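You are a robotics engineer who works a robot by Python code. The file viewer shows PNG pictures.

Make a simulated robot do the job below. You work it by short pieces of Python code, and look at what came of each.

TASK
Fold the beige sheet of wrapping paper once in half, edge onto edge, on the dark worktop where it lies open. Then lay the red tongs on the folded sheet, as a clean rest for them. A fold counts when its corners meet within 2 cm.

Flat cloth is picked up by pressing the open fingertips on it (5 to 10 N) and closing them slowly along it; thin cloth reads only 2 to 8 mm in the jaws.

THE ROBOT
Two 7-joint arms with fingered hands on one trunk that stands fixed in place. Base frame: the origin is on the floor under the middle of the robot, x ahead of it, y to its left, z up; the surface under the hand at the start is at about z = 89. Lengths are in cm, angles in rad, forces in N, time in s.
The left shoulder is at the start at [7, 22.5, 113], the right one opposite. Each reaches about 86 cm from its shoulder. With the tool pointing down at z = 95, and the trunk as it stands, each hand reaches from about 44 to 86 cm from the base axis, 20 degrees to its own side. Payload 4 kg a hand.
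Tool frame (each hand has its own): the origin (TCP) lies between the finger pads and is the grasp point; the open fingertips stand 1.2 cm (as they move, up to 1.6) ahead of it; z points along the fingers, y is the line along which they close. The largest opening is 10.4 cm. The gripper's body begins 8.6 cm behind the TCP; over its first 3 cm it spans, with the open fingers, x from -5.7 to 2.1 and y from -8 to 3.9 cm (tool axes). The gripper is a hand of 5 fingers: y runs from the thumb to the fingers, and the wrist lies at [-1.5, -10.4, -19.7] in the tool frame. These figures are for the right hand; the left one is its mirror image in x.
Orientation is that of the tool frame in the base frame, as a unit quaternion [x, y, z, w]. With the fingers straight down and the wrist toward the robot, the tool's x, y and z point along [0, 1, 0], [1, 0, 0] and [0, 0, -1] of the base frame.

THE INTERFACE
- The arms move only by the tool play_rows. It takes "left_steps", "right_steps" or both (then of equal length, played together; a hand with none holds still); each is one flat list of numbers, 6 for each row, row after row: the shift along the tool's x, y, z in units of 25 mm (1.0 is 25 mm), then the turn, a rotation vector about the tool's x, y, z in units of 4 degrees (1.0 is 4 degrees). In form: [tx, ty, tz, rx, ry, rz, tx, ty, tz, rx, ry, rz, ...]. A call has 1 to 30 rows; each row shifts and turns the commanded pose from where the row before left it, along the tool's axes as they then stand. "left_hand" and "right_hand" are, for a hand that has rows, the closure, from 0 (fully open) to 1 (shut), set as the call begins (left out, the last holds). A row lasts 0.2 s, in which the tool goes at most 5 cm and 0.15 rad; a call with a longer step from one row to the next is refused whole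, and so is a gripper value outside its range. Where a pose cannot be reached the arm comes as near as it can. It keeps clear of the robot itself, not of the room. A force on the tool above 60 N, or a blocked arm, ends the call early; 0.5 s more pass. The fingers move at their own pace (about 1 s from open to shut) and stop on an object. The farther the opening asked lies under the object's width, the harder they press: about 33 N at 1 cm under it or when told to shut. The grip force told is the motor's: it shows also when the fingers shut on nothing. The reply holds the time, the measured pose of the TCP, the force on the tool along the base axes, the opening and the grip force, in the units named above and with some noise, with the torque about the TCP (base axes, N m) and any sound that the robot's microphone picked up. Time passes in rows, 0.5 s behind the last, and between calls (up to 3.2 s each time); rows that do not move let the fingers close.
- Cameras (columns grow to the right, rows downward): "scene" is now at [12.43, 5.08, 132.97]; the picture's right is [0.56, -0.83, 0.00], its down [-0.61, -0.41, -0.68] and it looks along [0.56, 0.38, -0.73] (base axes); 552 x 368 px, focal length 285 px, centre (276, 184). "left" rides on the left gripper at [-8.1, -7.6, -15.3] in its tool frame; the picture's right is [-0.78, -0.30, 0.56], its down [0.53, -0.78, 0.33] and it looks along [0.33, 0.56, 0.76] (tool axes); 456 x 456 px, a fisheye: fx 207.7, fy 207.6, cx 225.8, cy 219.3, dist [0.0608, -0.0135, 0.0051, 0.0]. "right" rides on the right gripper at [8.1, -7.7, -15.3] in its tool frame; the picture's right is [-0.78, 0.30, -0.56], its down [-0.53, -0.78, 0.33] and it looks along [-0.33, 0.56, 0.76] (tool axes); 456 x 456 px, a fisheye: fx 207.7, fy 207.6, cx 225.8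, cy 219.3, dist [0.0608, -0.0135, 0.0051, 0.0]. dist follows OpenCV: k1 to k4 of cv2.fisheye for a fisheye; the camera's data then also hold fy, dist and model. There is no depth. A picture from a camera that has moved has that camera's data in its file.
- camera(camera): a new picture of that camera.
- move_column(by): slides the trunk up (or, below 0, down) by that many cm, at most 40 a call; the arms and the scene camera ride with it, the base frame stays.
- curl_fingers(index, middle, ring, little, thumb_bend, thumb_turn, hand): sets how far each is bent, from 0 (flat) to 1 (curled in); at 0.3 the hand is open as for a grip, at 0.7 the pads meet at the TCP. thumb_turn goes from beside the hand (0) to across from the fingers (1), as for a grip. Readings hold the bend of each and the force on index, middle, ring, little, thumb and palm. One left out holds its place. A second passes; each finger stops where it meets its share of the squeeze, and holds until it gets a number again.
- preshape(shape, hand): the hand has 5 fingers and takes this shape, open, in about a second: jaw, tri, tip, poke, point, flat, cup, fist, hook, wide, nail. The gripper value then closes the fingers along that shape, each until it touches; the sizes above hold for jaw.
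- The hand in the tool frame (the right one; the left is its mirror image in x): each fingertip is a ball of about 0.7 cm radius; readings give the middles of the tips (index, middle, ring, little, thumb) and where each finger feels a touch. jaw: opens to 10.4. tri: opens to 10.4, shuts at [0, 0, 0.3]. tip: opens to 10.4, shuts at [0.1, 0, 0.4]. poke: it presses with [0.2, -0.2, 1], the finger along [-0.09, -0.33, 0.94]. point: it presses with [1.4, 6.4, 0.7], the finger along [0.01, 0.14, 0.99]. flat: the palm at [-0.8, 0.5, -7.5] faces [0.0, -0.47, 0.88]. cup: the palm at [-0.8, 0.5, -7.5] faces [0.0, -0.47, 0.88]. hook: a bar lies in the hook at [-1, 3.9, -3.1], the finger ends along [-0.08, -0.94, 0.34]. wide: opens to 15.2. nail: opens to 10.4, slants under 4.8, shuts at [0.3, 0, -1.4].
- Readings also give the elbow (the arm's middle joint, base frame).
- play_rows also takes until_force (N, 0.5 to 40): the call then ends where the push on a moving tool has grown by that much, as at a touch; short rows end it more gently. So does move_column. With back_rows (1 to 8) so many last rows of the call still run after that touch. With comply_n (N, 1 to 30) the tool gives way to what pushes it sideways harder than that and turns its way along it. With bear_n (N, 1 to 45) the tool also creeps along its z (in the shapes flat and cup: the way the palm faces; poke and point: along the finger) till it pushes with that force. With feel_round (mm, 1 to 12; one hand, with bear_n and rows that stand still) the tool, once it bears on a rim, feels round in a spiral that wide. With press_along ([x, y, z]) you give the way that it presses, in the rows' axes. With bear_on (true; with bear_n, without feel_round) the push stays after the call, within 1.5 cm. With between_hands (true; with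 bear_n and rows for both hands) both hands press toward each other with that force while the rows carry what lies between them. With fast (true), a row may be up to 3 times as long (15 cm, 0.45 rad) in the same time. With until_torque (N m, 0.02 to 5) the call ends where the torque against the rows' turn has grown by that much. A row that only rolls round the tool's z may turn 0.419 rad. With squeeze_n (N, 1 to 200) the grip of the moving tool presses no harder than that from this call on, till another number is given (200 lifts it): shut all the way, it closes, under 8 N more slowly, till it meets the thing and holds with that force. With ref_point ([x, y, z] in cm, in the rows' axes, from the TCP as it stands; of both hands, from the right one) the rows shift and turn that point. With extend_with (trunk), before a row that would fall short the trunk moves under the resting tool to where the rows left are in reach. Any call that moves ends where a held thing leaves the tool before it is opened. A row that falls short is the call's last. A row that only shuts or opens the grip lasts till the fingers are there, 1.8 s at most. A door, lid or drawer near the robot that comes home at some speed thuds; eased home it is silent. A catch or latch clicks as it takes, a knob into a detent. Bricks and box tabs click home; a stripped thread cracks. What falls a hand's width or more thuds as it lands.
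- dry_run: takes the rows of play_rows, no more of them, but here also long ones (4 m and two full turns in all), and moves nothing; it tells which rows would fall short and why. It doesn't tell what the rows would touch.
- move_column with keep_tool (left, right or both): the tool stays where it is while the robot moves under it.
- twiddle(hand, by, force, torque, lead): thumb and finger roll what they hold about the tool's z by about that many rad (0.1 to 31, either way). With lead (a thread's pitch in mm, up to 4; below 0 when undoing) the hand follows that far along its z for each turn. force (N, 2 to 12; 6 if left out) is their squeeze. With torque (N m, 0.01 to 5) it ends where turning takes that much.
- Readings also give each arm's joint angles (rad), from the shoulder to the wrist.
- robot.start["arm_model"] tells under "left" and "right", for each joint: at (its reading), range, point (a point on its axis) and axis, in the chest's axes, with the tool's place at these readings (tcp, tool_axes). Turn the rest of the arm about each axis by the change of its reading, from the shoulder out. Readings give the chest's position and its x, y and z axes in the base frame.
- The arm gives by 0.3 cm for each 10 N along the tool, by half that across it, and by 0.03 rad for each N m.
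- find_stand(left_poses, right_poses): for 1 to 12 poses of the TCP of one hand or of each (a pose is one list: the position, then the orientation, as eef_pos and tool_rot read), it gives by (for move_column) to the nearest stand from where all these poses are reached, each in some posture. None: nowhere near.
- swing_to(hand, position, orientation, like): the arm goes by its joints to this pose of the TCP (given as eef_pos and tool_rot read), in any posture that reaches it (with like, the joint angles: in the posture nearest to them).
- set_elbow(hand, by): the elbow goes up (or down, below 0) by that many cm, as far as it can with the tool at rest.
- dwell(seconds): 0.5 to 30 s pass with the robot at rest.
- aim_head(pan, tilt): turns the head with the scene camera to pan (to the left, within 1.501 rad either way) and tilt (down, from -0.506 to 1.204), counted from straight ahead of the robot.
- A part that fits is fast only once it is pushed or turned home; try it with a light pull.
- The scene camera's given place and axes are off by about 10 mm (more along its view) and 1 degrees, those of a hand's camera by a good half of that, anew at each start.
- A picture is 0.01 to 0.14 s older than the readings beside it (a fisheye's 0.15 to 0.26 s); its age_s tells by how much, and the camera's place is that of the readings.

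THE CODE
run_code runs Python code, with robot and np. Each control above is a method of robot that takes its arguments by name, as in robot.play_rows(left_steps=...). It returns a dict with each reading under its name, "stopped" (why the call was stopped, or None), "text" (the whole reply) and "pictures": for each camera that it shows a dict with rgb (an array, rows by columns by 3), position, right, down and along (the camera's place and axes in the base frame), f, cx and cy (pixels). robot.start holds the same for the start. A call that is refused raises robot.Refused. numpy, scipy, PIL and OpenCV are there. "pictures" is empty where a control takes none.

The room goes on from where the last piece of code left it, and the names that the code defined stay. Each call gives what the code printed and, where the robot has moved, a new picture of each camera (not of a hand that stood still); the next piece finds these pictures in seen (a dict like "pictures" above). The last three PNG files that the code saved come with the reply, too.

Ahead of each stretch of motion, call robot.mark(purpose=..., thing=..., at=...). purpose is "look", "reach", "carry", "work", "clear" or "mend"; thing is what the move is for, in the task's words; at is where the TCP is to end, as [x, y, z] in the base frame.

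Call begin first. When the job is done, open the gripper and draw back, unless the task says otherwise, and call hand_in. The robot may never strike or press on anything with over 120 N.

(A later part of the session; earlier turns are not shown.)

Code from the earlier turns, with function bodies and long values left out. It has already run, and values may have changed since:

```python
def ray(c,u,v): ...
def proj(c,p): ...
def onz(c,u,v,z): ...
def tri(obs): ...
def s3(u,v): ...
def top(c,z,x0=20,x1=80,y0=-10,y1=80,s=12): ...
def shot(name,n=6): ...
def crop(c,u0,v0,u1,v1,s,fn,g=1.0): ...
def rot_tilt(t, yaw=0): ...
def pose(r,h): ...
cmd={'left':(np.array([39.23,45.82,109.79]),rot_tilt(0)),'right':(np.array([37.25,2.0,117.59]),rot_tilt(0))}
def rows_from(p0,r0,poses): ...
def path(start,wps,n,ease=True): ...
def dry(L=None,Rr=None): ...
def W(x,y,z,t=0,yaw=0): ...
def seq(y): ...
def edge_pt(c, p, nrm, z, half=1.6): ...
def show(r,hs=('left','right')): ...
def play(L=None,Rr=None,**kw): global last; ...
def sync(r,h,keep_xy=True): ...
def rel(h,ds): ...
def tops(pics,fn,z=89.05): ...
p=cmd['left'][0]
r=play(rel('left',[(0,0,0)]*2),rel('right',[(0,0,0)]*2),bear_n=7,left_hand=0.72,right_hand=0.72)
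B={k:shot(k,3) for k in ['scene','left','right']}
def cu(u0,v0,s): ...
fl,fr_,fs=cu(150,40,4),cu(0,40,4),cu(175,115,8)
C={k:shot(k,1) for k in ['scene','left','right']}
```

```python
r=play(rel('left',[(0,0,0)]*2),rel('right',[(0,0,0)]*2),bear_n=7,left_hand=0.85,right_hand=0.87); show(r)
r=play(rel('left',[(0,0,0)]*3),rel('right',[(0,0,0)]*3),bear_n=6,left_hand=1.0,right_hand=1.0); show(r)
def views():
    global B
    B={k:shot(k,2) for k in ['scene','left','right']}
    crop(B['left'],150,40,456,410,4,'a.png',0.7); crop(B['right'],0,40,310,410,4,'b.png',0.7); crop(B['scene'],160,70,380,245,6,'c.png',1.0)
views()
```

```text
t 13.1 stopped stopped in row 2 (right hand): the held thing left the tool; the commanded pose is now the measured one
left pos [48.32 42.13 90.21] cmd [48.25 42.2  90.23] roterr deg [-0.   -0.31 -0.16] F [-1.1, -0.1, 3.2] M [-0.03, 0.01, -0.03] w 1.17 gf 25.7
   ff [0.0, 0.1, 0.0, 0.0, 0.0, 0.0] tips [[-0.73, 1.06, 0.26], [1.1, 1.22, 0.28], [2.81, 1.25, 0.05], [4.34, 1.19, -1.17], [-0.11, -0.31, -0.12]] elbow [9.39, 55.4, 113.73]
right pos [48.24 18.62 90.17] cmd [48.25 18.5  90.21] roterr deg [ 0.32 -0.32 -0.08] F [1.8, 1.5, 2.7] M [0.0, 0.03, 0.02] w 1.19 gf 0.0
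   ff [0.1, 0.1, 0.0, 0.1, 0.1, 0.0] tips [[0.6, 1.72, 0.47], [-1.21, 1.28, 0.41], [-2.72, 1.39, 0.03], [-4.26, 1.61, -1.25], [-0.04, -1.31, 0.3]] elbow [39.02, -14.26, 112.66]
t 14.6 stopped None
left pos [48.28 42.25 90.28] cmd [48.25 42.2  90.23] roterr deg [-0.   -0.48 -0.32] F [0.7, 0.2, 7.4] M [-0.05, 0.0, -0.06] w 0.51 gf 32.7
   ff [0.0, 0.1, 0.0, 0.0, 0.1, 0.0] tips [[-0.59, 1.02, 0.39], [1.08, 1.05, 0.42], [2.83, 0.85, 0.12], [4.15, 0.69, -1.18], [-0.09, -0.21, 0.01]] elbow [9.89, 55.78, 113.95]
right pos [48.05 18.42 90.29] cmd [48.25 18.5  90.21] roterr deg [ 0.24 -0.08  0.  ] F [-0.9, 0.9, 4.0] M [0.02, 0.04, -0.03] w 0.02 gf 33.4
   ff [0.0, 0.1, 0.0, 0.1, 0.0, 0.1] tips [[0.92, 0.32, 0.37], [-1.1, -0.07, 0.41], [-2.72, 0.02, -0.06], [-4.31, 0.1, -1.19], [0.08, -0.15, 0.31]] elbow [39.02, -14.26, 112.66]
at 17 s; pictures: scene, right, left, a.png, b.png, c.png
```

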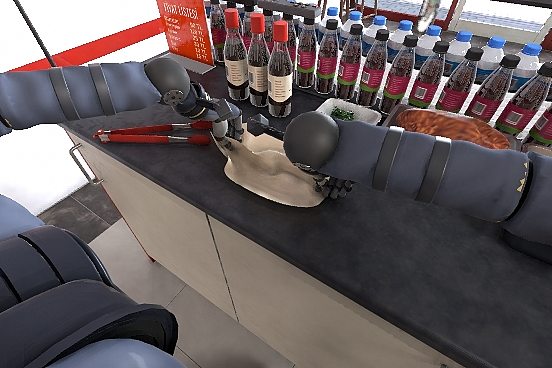

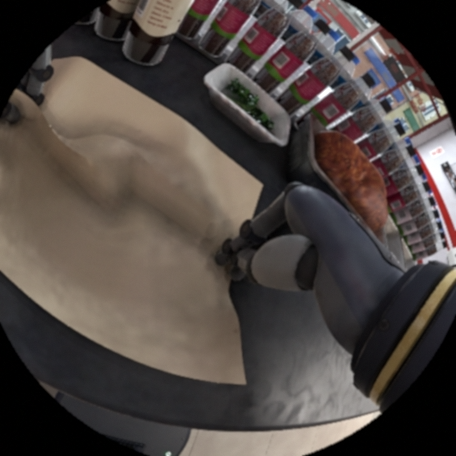

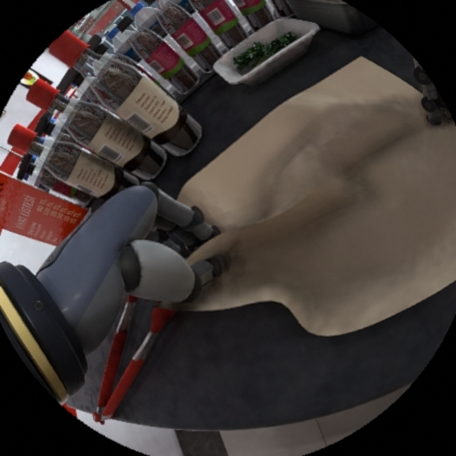

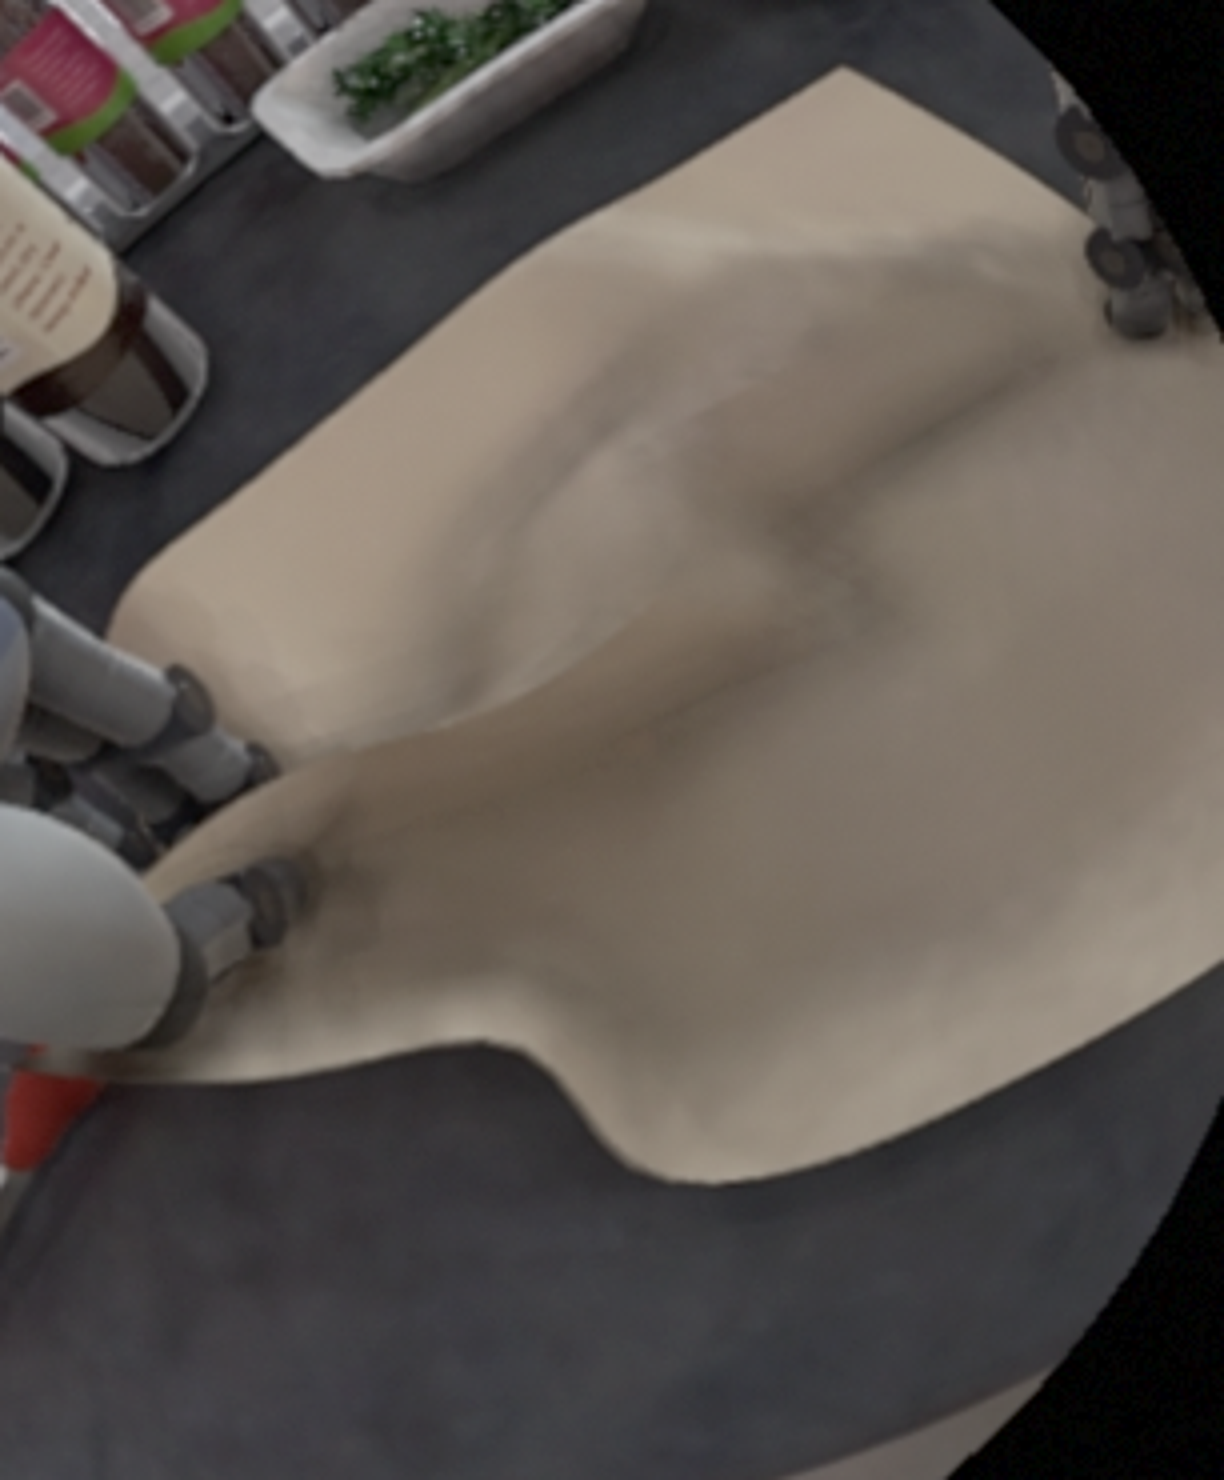

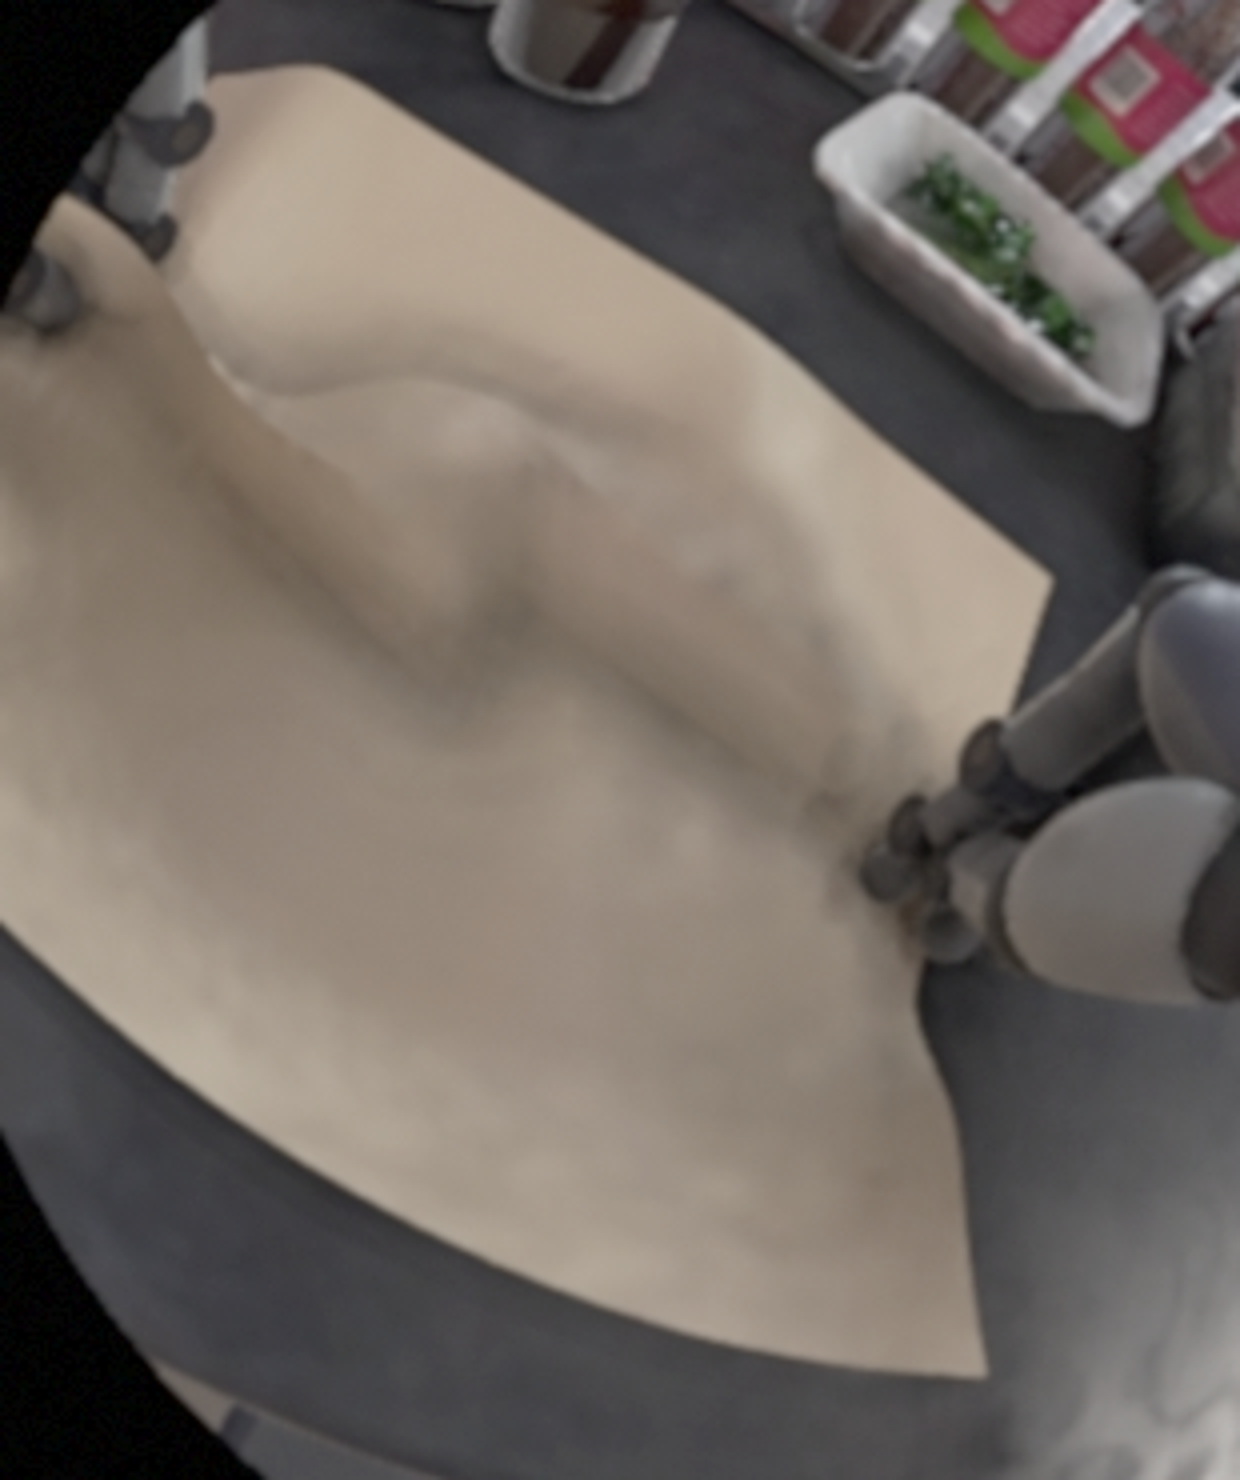

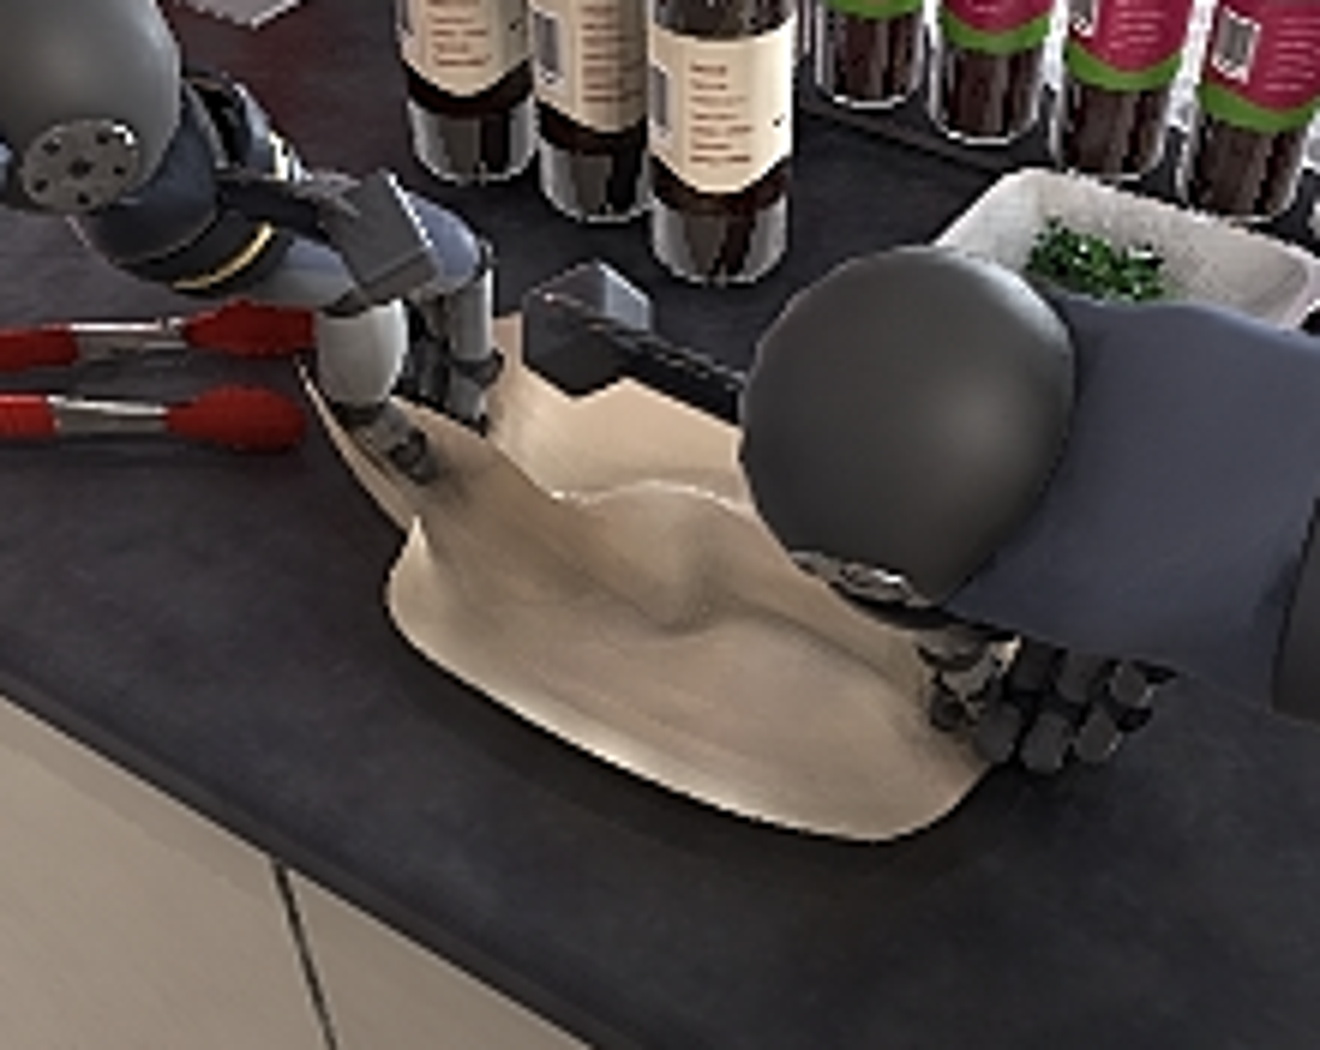

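```python
for h in cmd: sync(r,h)
cmd['right']=(pose(r,'right')[0],cmd['right'][1])
robot.mark(purpose='mend',thing='beige sheet of wrapping paper',at=[48.2,18.5,94.3])
r=play(None,rel('right',[(0,0,0.8),(0,0,1.8)]))
r=play(None,rel('right',[(0,0,0.8),(0,0,1.6),(0,0,2.2)]),right_hand=0.3); show(r)
views()
```

```text
t 19.9 stopped None
left pos [48.35 42.2  90.17] cmd [48.25 42.2  90.28] roterr deg [-0.   -0.48 -0.16] F [-1.6, 0.1, 8.4] M [-0.07, -0.03, -0.06] w 0.39 gf 33.2
   ff [0.1, 0.0, 0.0, 0.0, 0.0, 0.1] tips [[-0.74, 1.02, 0.5], [1.14, 0.86, 0.32], [2.78, 0.68, -0.03], [4.3, 0.7, -1.18], [-0.3, -0.19, -0.03]] elbow [9.69, 55.52, 113.83]
right pos [48.36 18.59 94.  ] cmd [48.05 18.42 94.29] roterr deg [ 0.16 -0.16  0.  ] F [0.0, -0.6, -0.7] M [0.0, -0.01, 0.02] w 7.23 gf 0.0
   ff [0.0, 0.1, 0.0, 0.0, 0.0, 0.0] tips [[0.61, 4.22, 0.44], [-1.1, 4.25, 0.4], [-2.66, 4.41, 0.14], [-4.19, 4.51, -1.31], [0.04, -4.55, 0.26]] elbow [38.56, -13.86, 114.48]
at 20 s; pictures: scene, right, a.png, b.png, c.png
```

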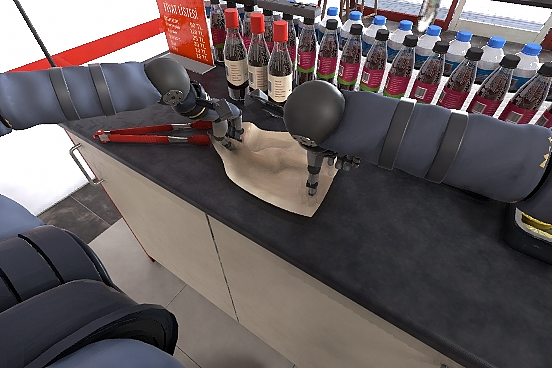

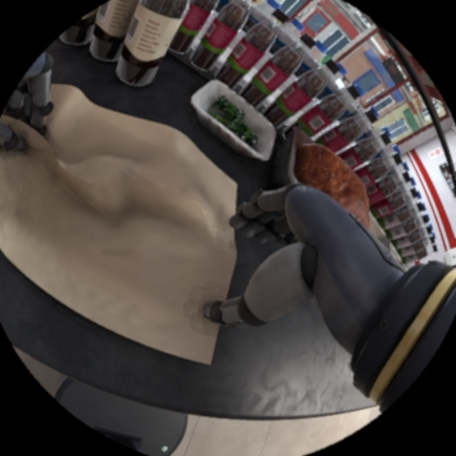

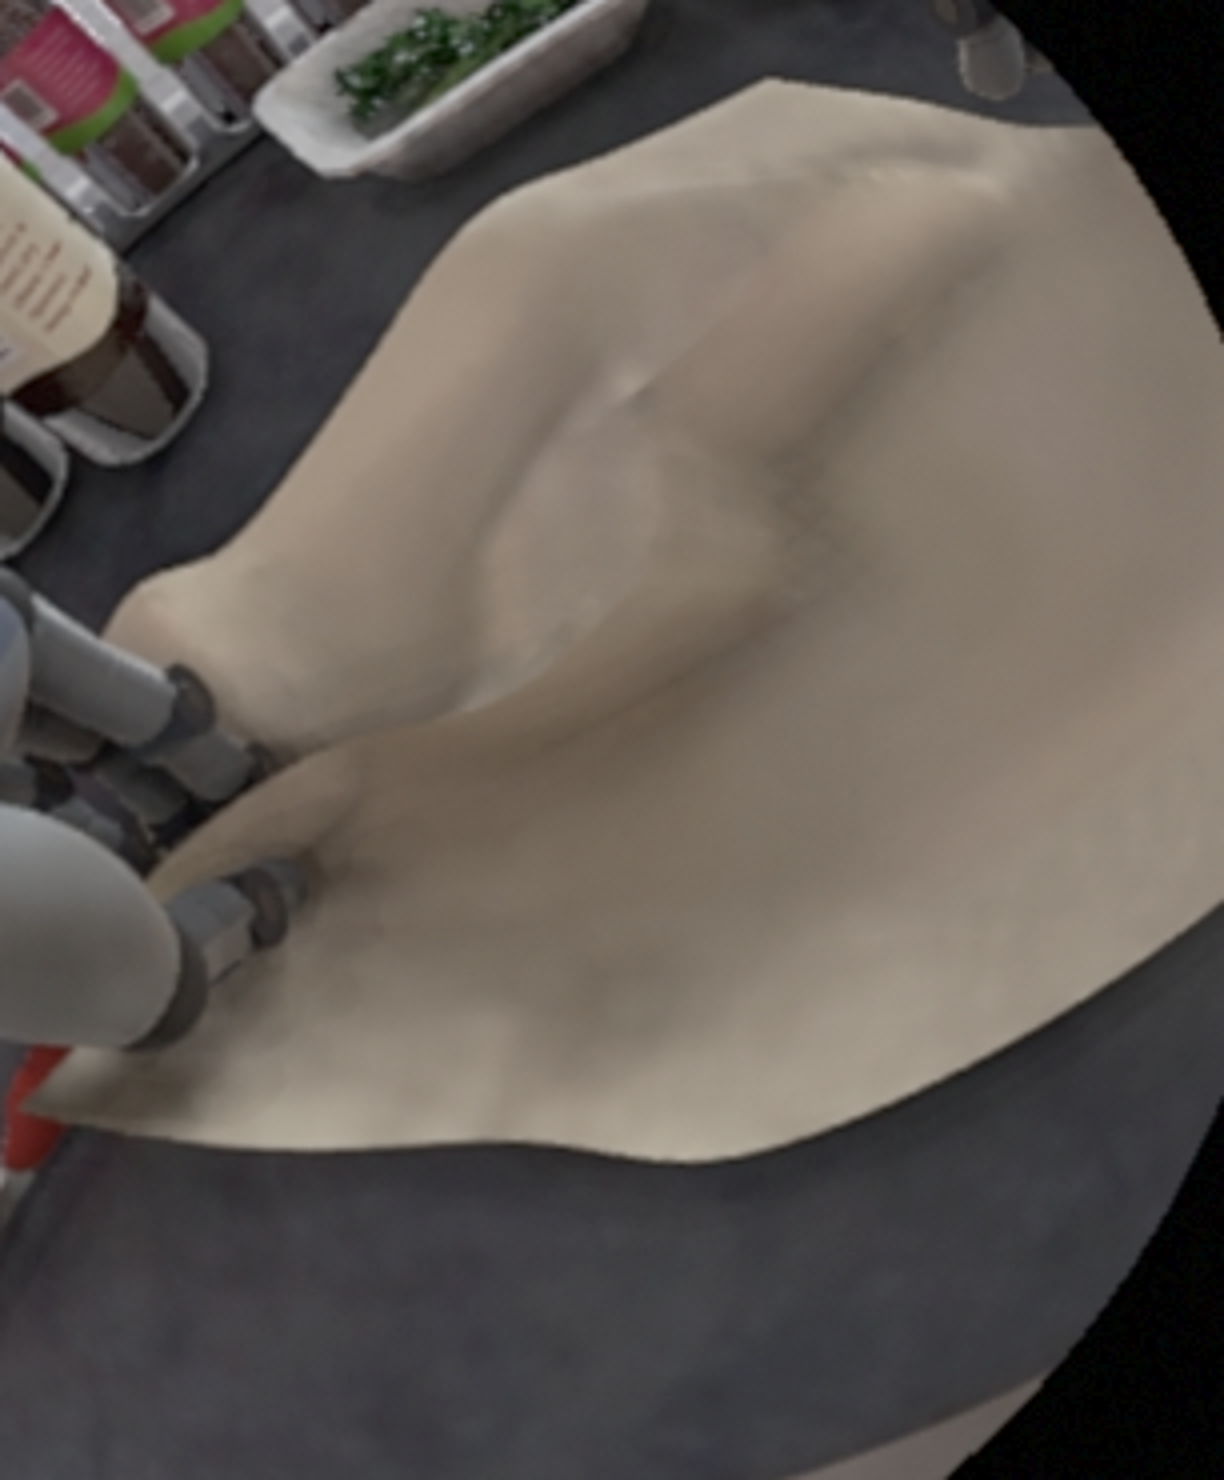

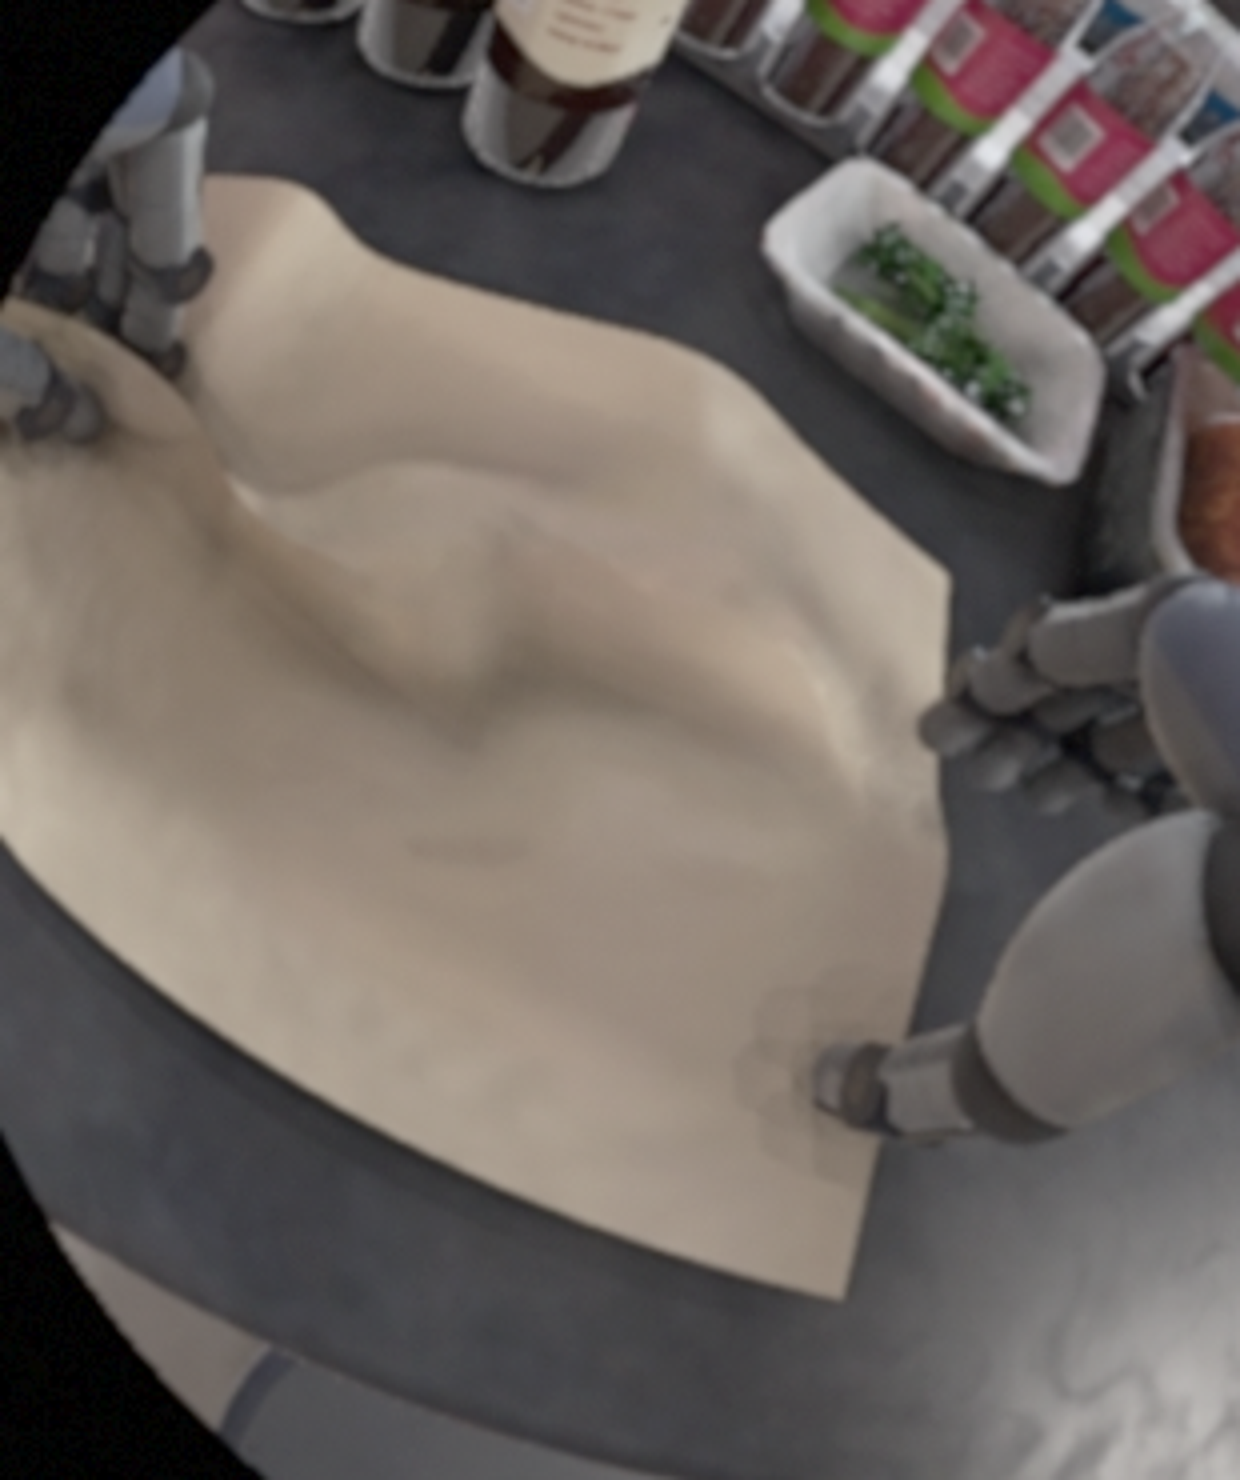

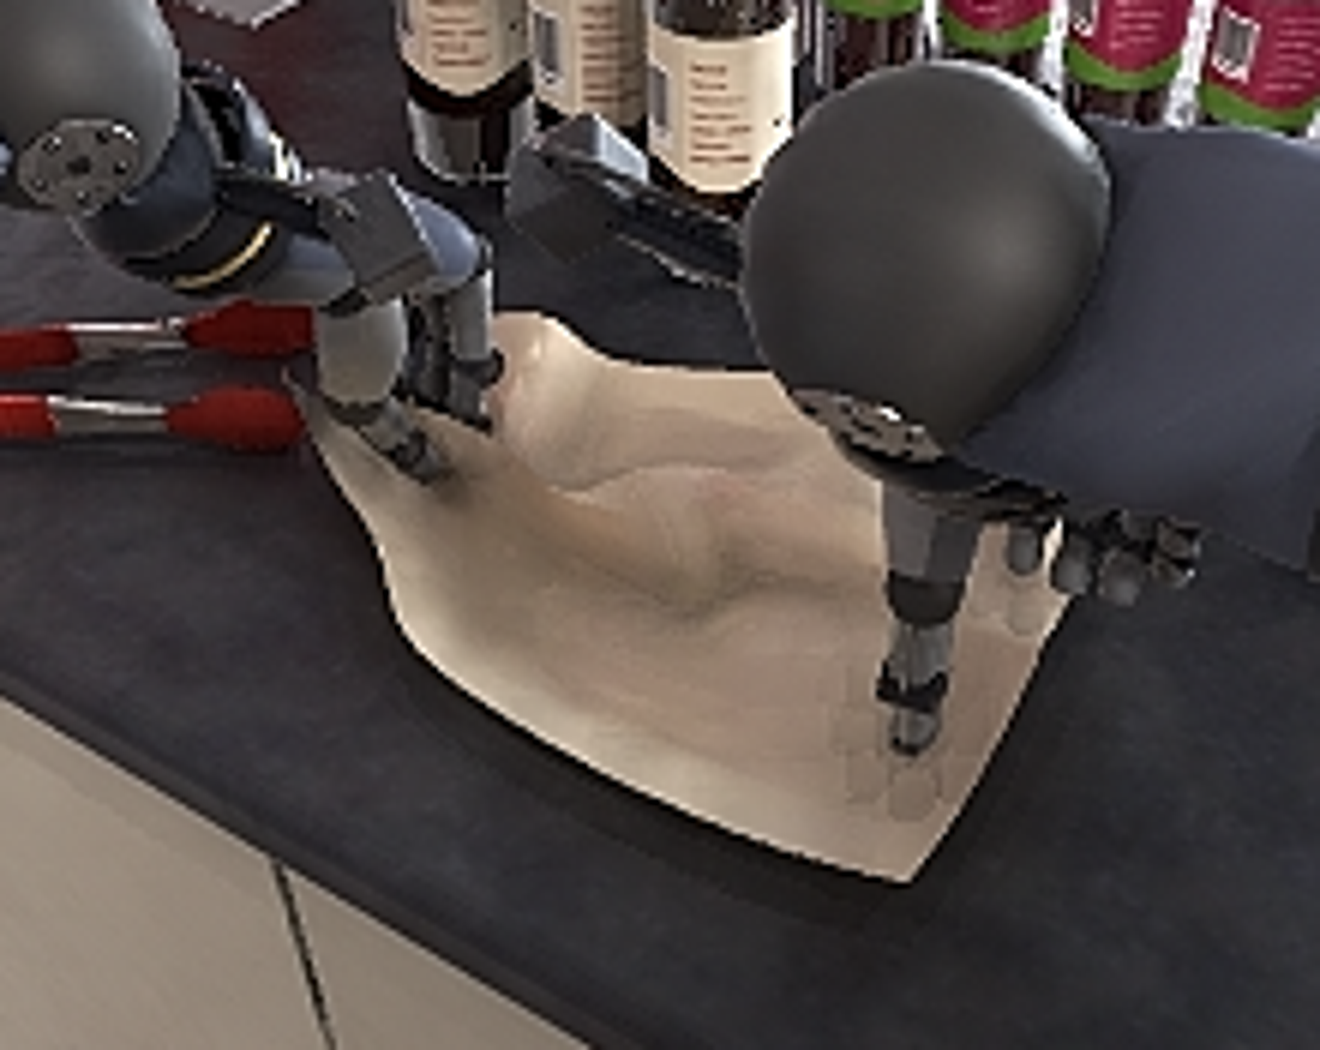

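```python
cmd['left']=(pose(r,'left')[0]-[0,0,0.25],cmd['left'][1])
robot.mark(purpose='work',thing='beige sheet of wrapping paper',at=[48.3,42.2,94.2])
r=play(rel('left',[(0,0,z) for z in (0.5,1.2,2.1,3.0,3.8,4.3)]),None,squeeze_n=10,left_hand=1.0); show(r)
views()
```

```text
t 21.7 stopped None
left pos [48.23 42.29 94.06] cmd [48.35 42.2  94.22] roterr deg [-0.08 -0.23 -0.16] F [-0.2, 0.0, -1.2] M [0.0, 0.03, -0.06] w 0.08 gf 10.2
   ff [0.0, 0.0, 0.1, 0.0, 0.1, 0.1] tips [[-0.7, 1.07, 0.56], [1.17, 0.76, 0.41], [2.69, 0.28, -0.03], [4.29, 0.51, -1.24], [-0.34, -0.32, 0.19]] elbow [9.13, 55.58, 113.5]
right pos [48.42 18.56 93.87] cmd [48.05 18.42 94.29] roterr deg [0.16 0.   0.  ] F [0.2, -0.3, -0.2] M [0.02, 0.0, 0.01] w 7.24 gf 0.0
   ff [0.0, 0.1, 0.0, 0.0, 0.1, 0.1] tips [[0.61, 4.22, 0.44], [-1.1, 4.25, 0.4], [-2.66, 4.41, 0.14], [-4.19, 4.51, -1.31], [0.04, -4.55, 0.26]] elbow [38.56, -13.86, 114.48]
at 22 s; pictures: scene, left, a.png, b.png, c.png
```

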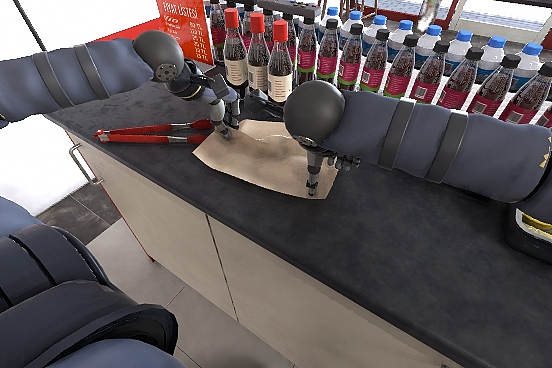

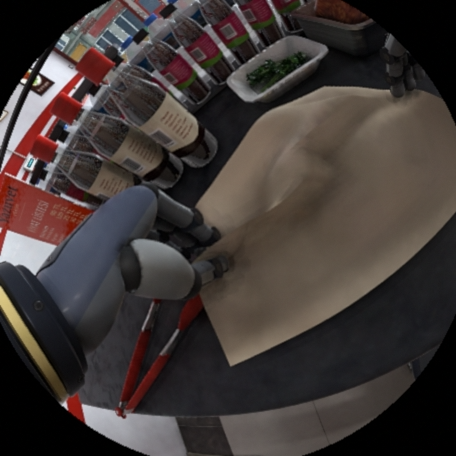

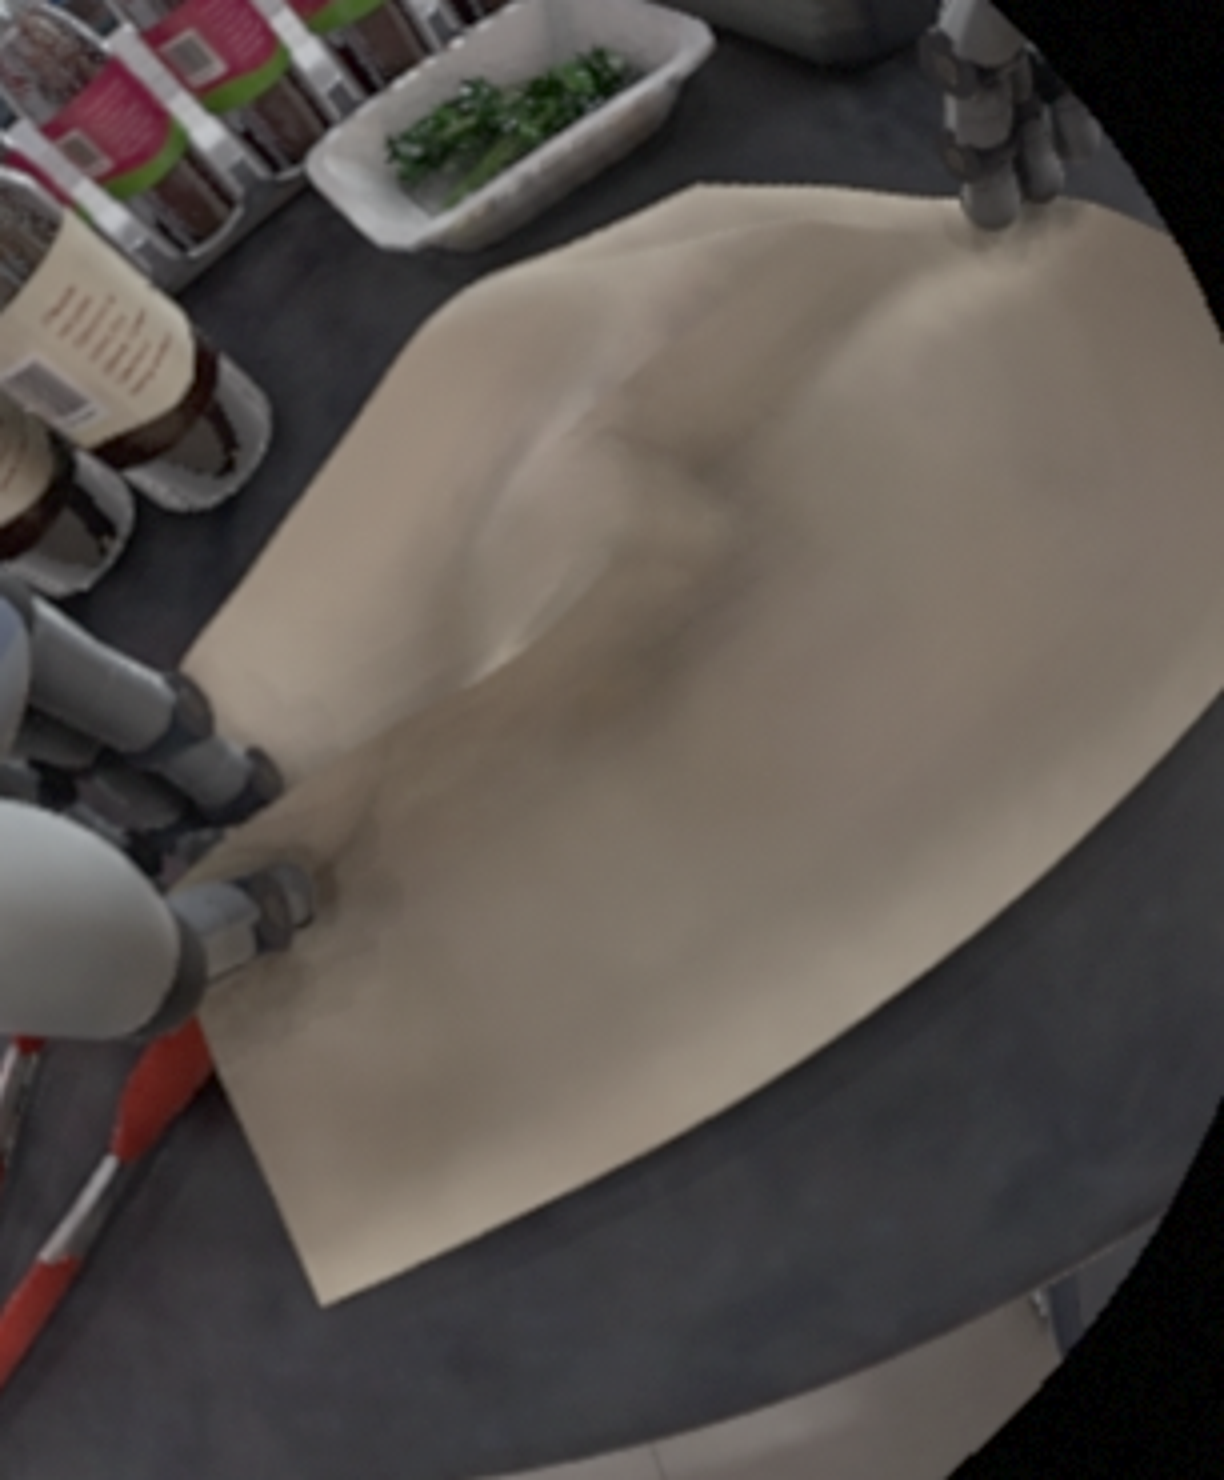

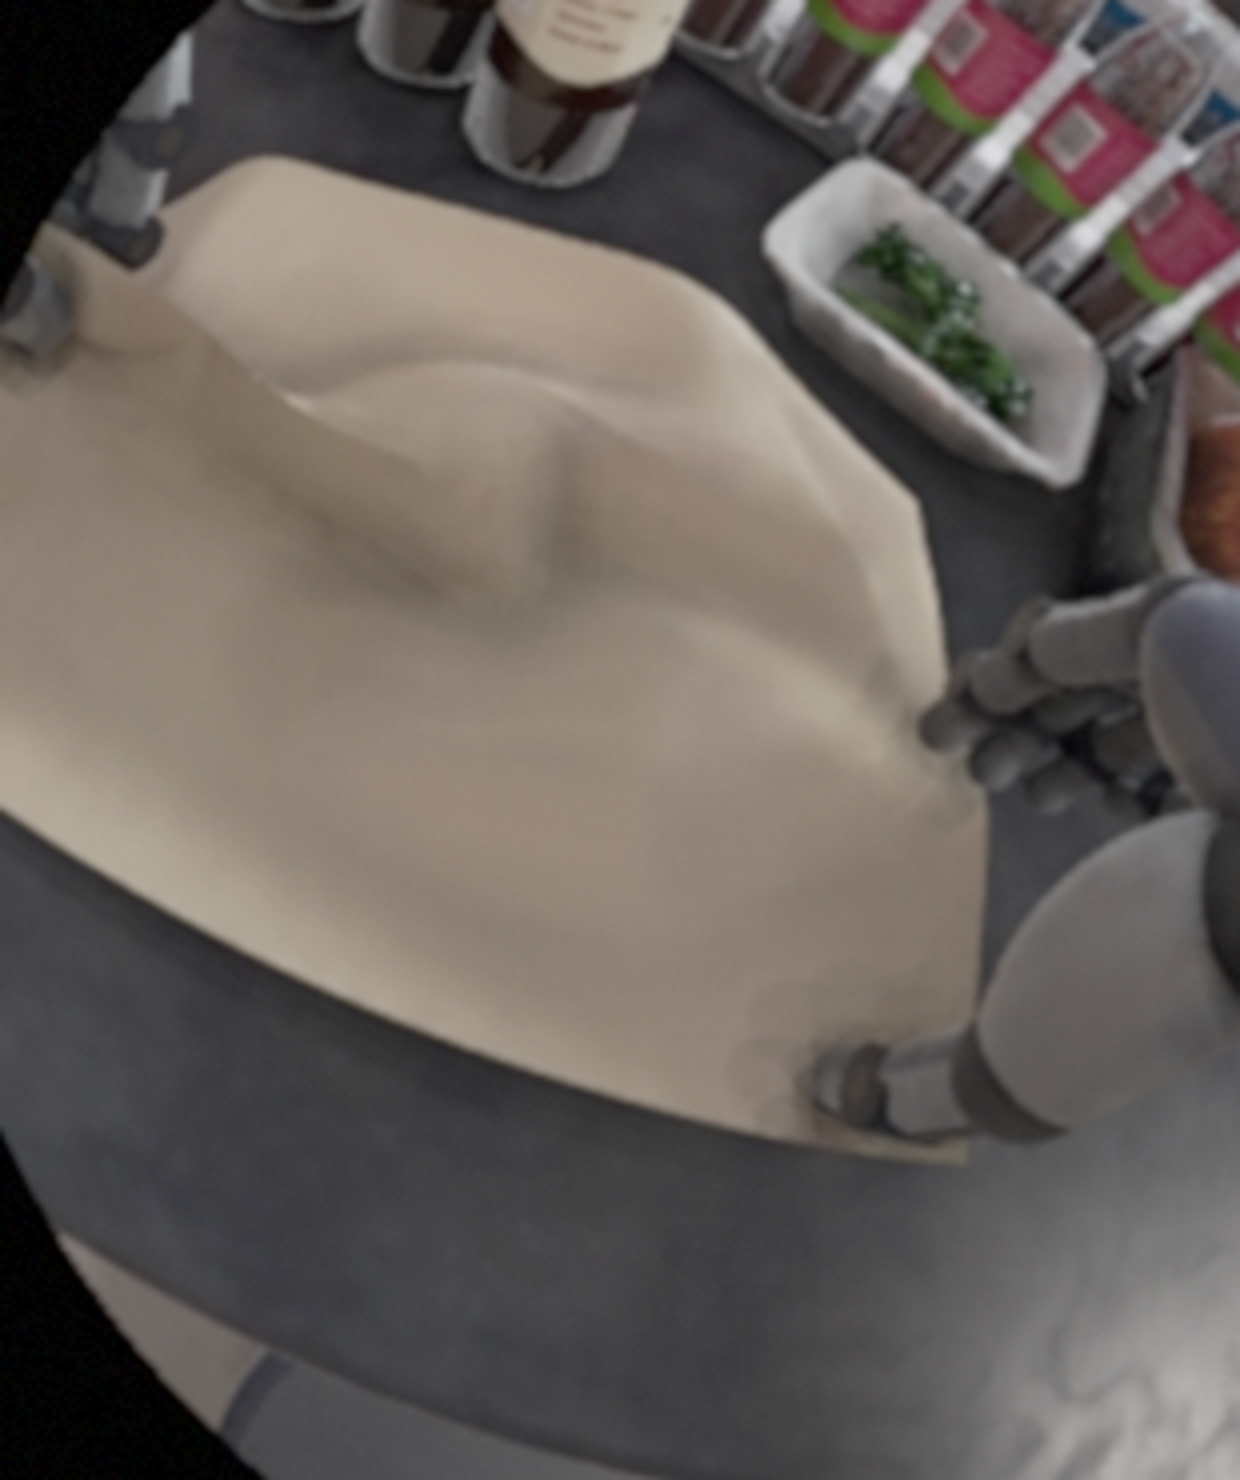

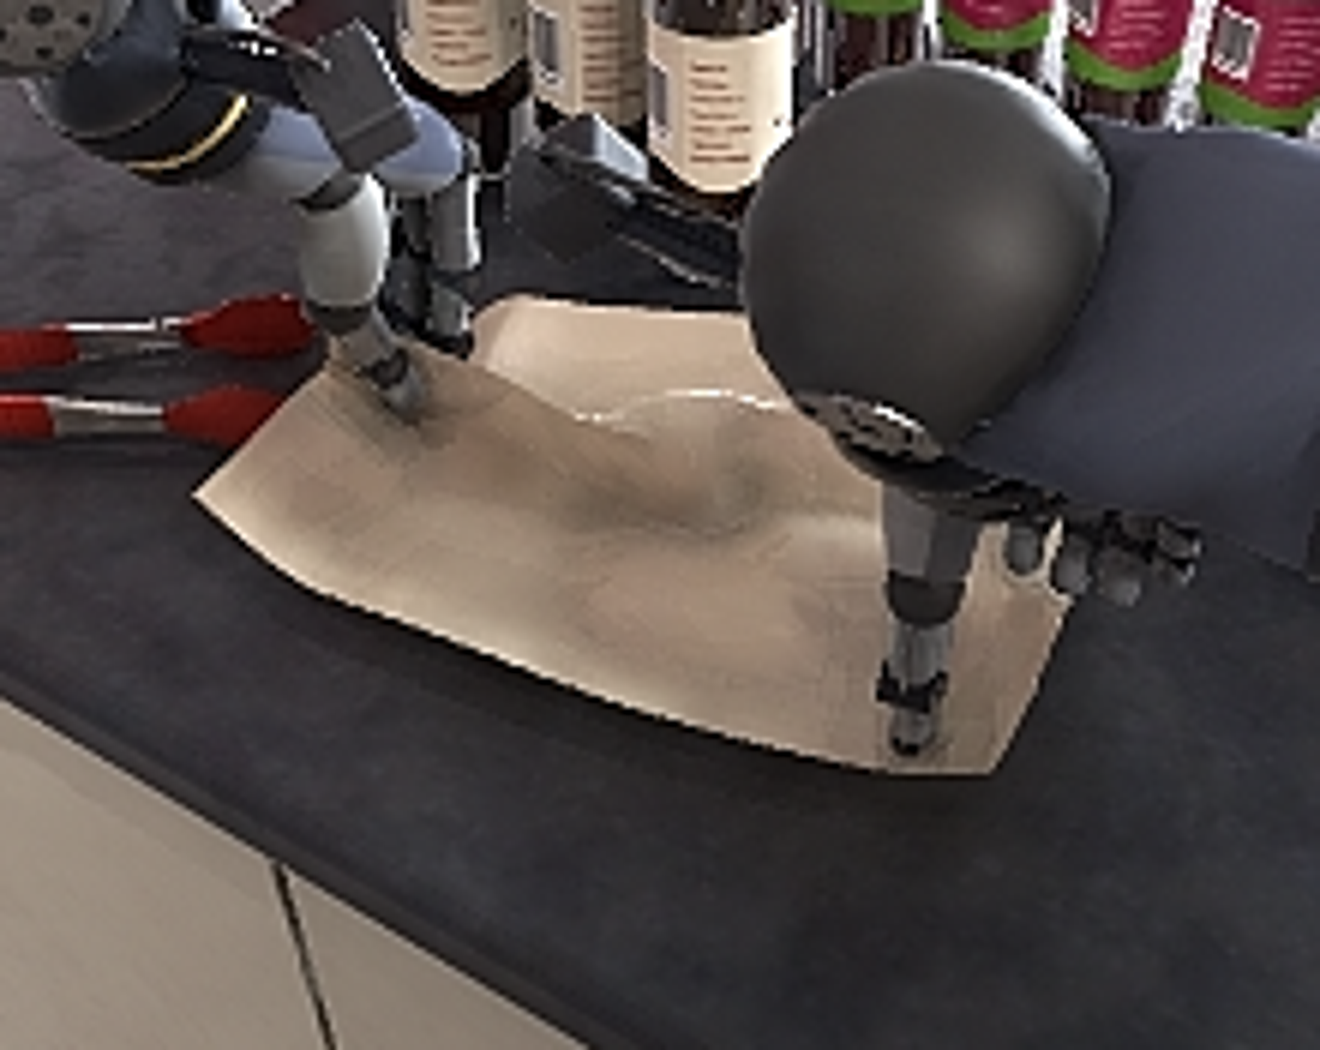

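```python
fs=cu(160,70,6)
print('NL',tri([(B['scene'],*fs(192,496)),(B['left'],*fl(323,1307))]))
print('NR',tri([(B['scene'],*fs(995,775)),(B['right'],*fr_(966,1163))]))
print('FR',tri([(B['left'],*fl(697,184)),(B['right'],*fr_(919,503))]))
print('peak',tri([(B['left'],*fl(445,305)),(B['right'],*fr_(715,295))]))
print('FLbend',tri([(B['scene'],*fs(510,296)),(B['right'],*fr_(260,157))]))
print('Rmid',tri([(B['left'],*fl(1165,230)),(B['right'],*fr_(988,815))]))
print('ridge kink',tri([(B['left'],*fl(480,678)),(B['right'],*fr_(290,400)),(B['scene'],*fs(580,418))]))
```

```text
NL (array([39.49, 44.82, 94.3 ]), [array([-1. , -0.6]), array([ 2.4, -1.6])])
NR (array([42.99, 15.8 , 95.1 ]), [array([-0.9,  0.7]), array([ 2. , -1.3])])
FR (array([66.27, 20.18, 87.75]), [array([1.4, 1.9]), array([ 1.3, -1.8])])
peak (array([66.37, 31.33, 89.83]), [array([1.5, 1.7]), array([ 1.3, -1.9])])
FLbend (array([57.36, 44.9 , 91.79]), [array([0.7, 1.1]), array([-0.9, -2.4])])
Rmid (array([48.76, 19.05, 96.48]), [array([-2.5, -5.6]), array([-4.1,  4.3])])
ridge kink (array([50.55, 36.42, 93.51]), [array([ 2.6, -1.8]), array([-0.6, -5.9]), array([-0.6,  1.8])])
at 22 s; pictures: none, as the robot has not moved
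```

```python
robot.mark(purpose='mend',thing='beige sheet of wrapping paper',at=[47.6,42.2,95.5])
cmd['left']=(pose(r,'left')[0],rot_tilt(-1.0))
r=play(path(cmd['left'],[W(47.6,42.2,91.0)],5),None); show(r,['left'])
r=play(rel('left',[(0,0,0),(0,0,0),(0,0,0.4),(0,0,1.4),(0,0,2.8),(0,0,4.0),(0,0,4.6)]),None,left_hand=0.35); show(r)
views()
```

```text
t 23.1 stopped None
left pos [47.69 42.22 90.91] cmd [47.6 42.2 91. ] roterr deg [ 0.16 -0.32 -0.16] F [0.7, -0.8, 0.8] M [-0.03, -0.01, 0.02] w 0.07 gf 10.3
   ff [0.0, 0.1, 0.1, 0.1, 0.0, 0.0] tips [[-0.7, 1.07, 0.56], [1.17, 0.76, 0.41], [2.74, 0.33, -0.06], [4.29, 0.51, -1.24], [-0.25, -0.45, 0.27]] elbow [8.32, 55.45, 111.28]
t 25.5 stopped None
left pos [47.65 42.14 95.51] cmd [47.6 42.2 95.6] roterr deg [ 0.16 -0.32 -0.16] F [0.2, 1.2, 1.7] M [0.01, -0.03, 0.03] w 6.92 gf 0.1
   ff [0.0, 0.1, 0.0, 0.1, 0.0, 0.0] tips [[-0.6, 4.13, 0.33], [1.09, 3.96, 0.41], [2.73, 4.2, -0.04], [4.17, 4.34, -1.31], [-0.05, -4.13, 0.28]] elbow [8.72, 55.55, 111.64]
right pos [48.43 18.55 93.85] cmd [48.05 18.42 94.29] roterr deg [0.16 0.   0.  ] F [1.2, 0.5, -0.1] M [0.02, -0.02, -0.01] w 7.24 gf 0.0
   ff [0.0, 0.0, 0.1, 0.0, 0.0, 0.0] tips [[0.61, 4.22, 0.44], [-1.1, 4.25, 0.4], [-2.66, 4.41, 0.14], [-4.19, 4.51, -1.31], [0.04, -4.55, 0.26]] elbow [38.56, -13.86, 114.48]
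at 26 s; pictures: scene, left, a.png, b.png, c.png
```

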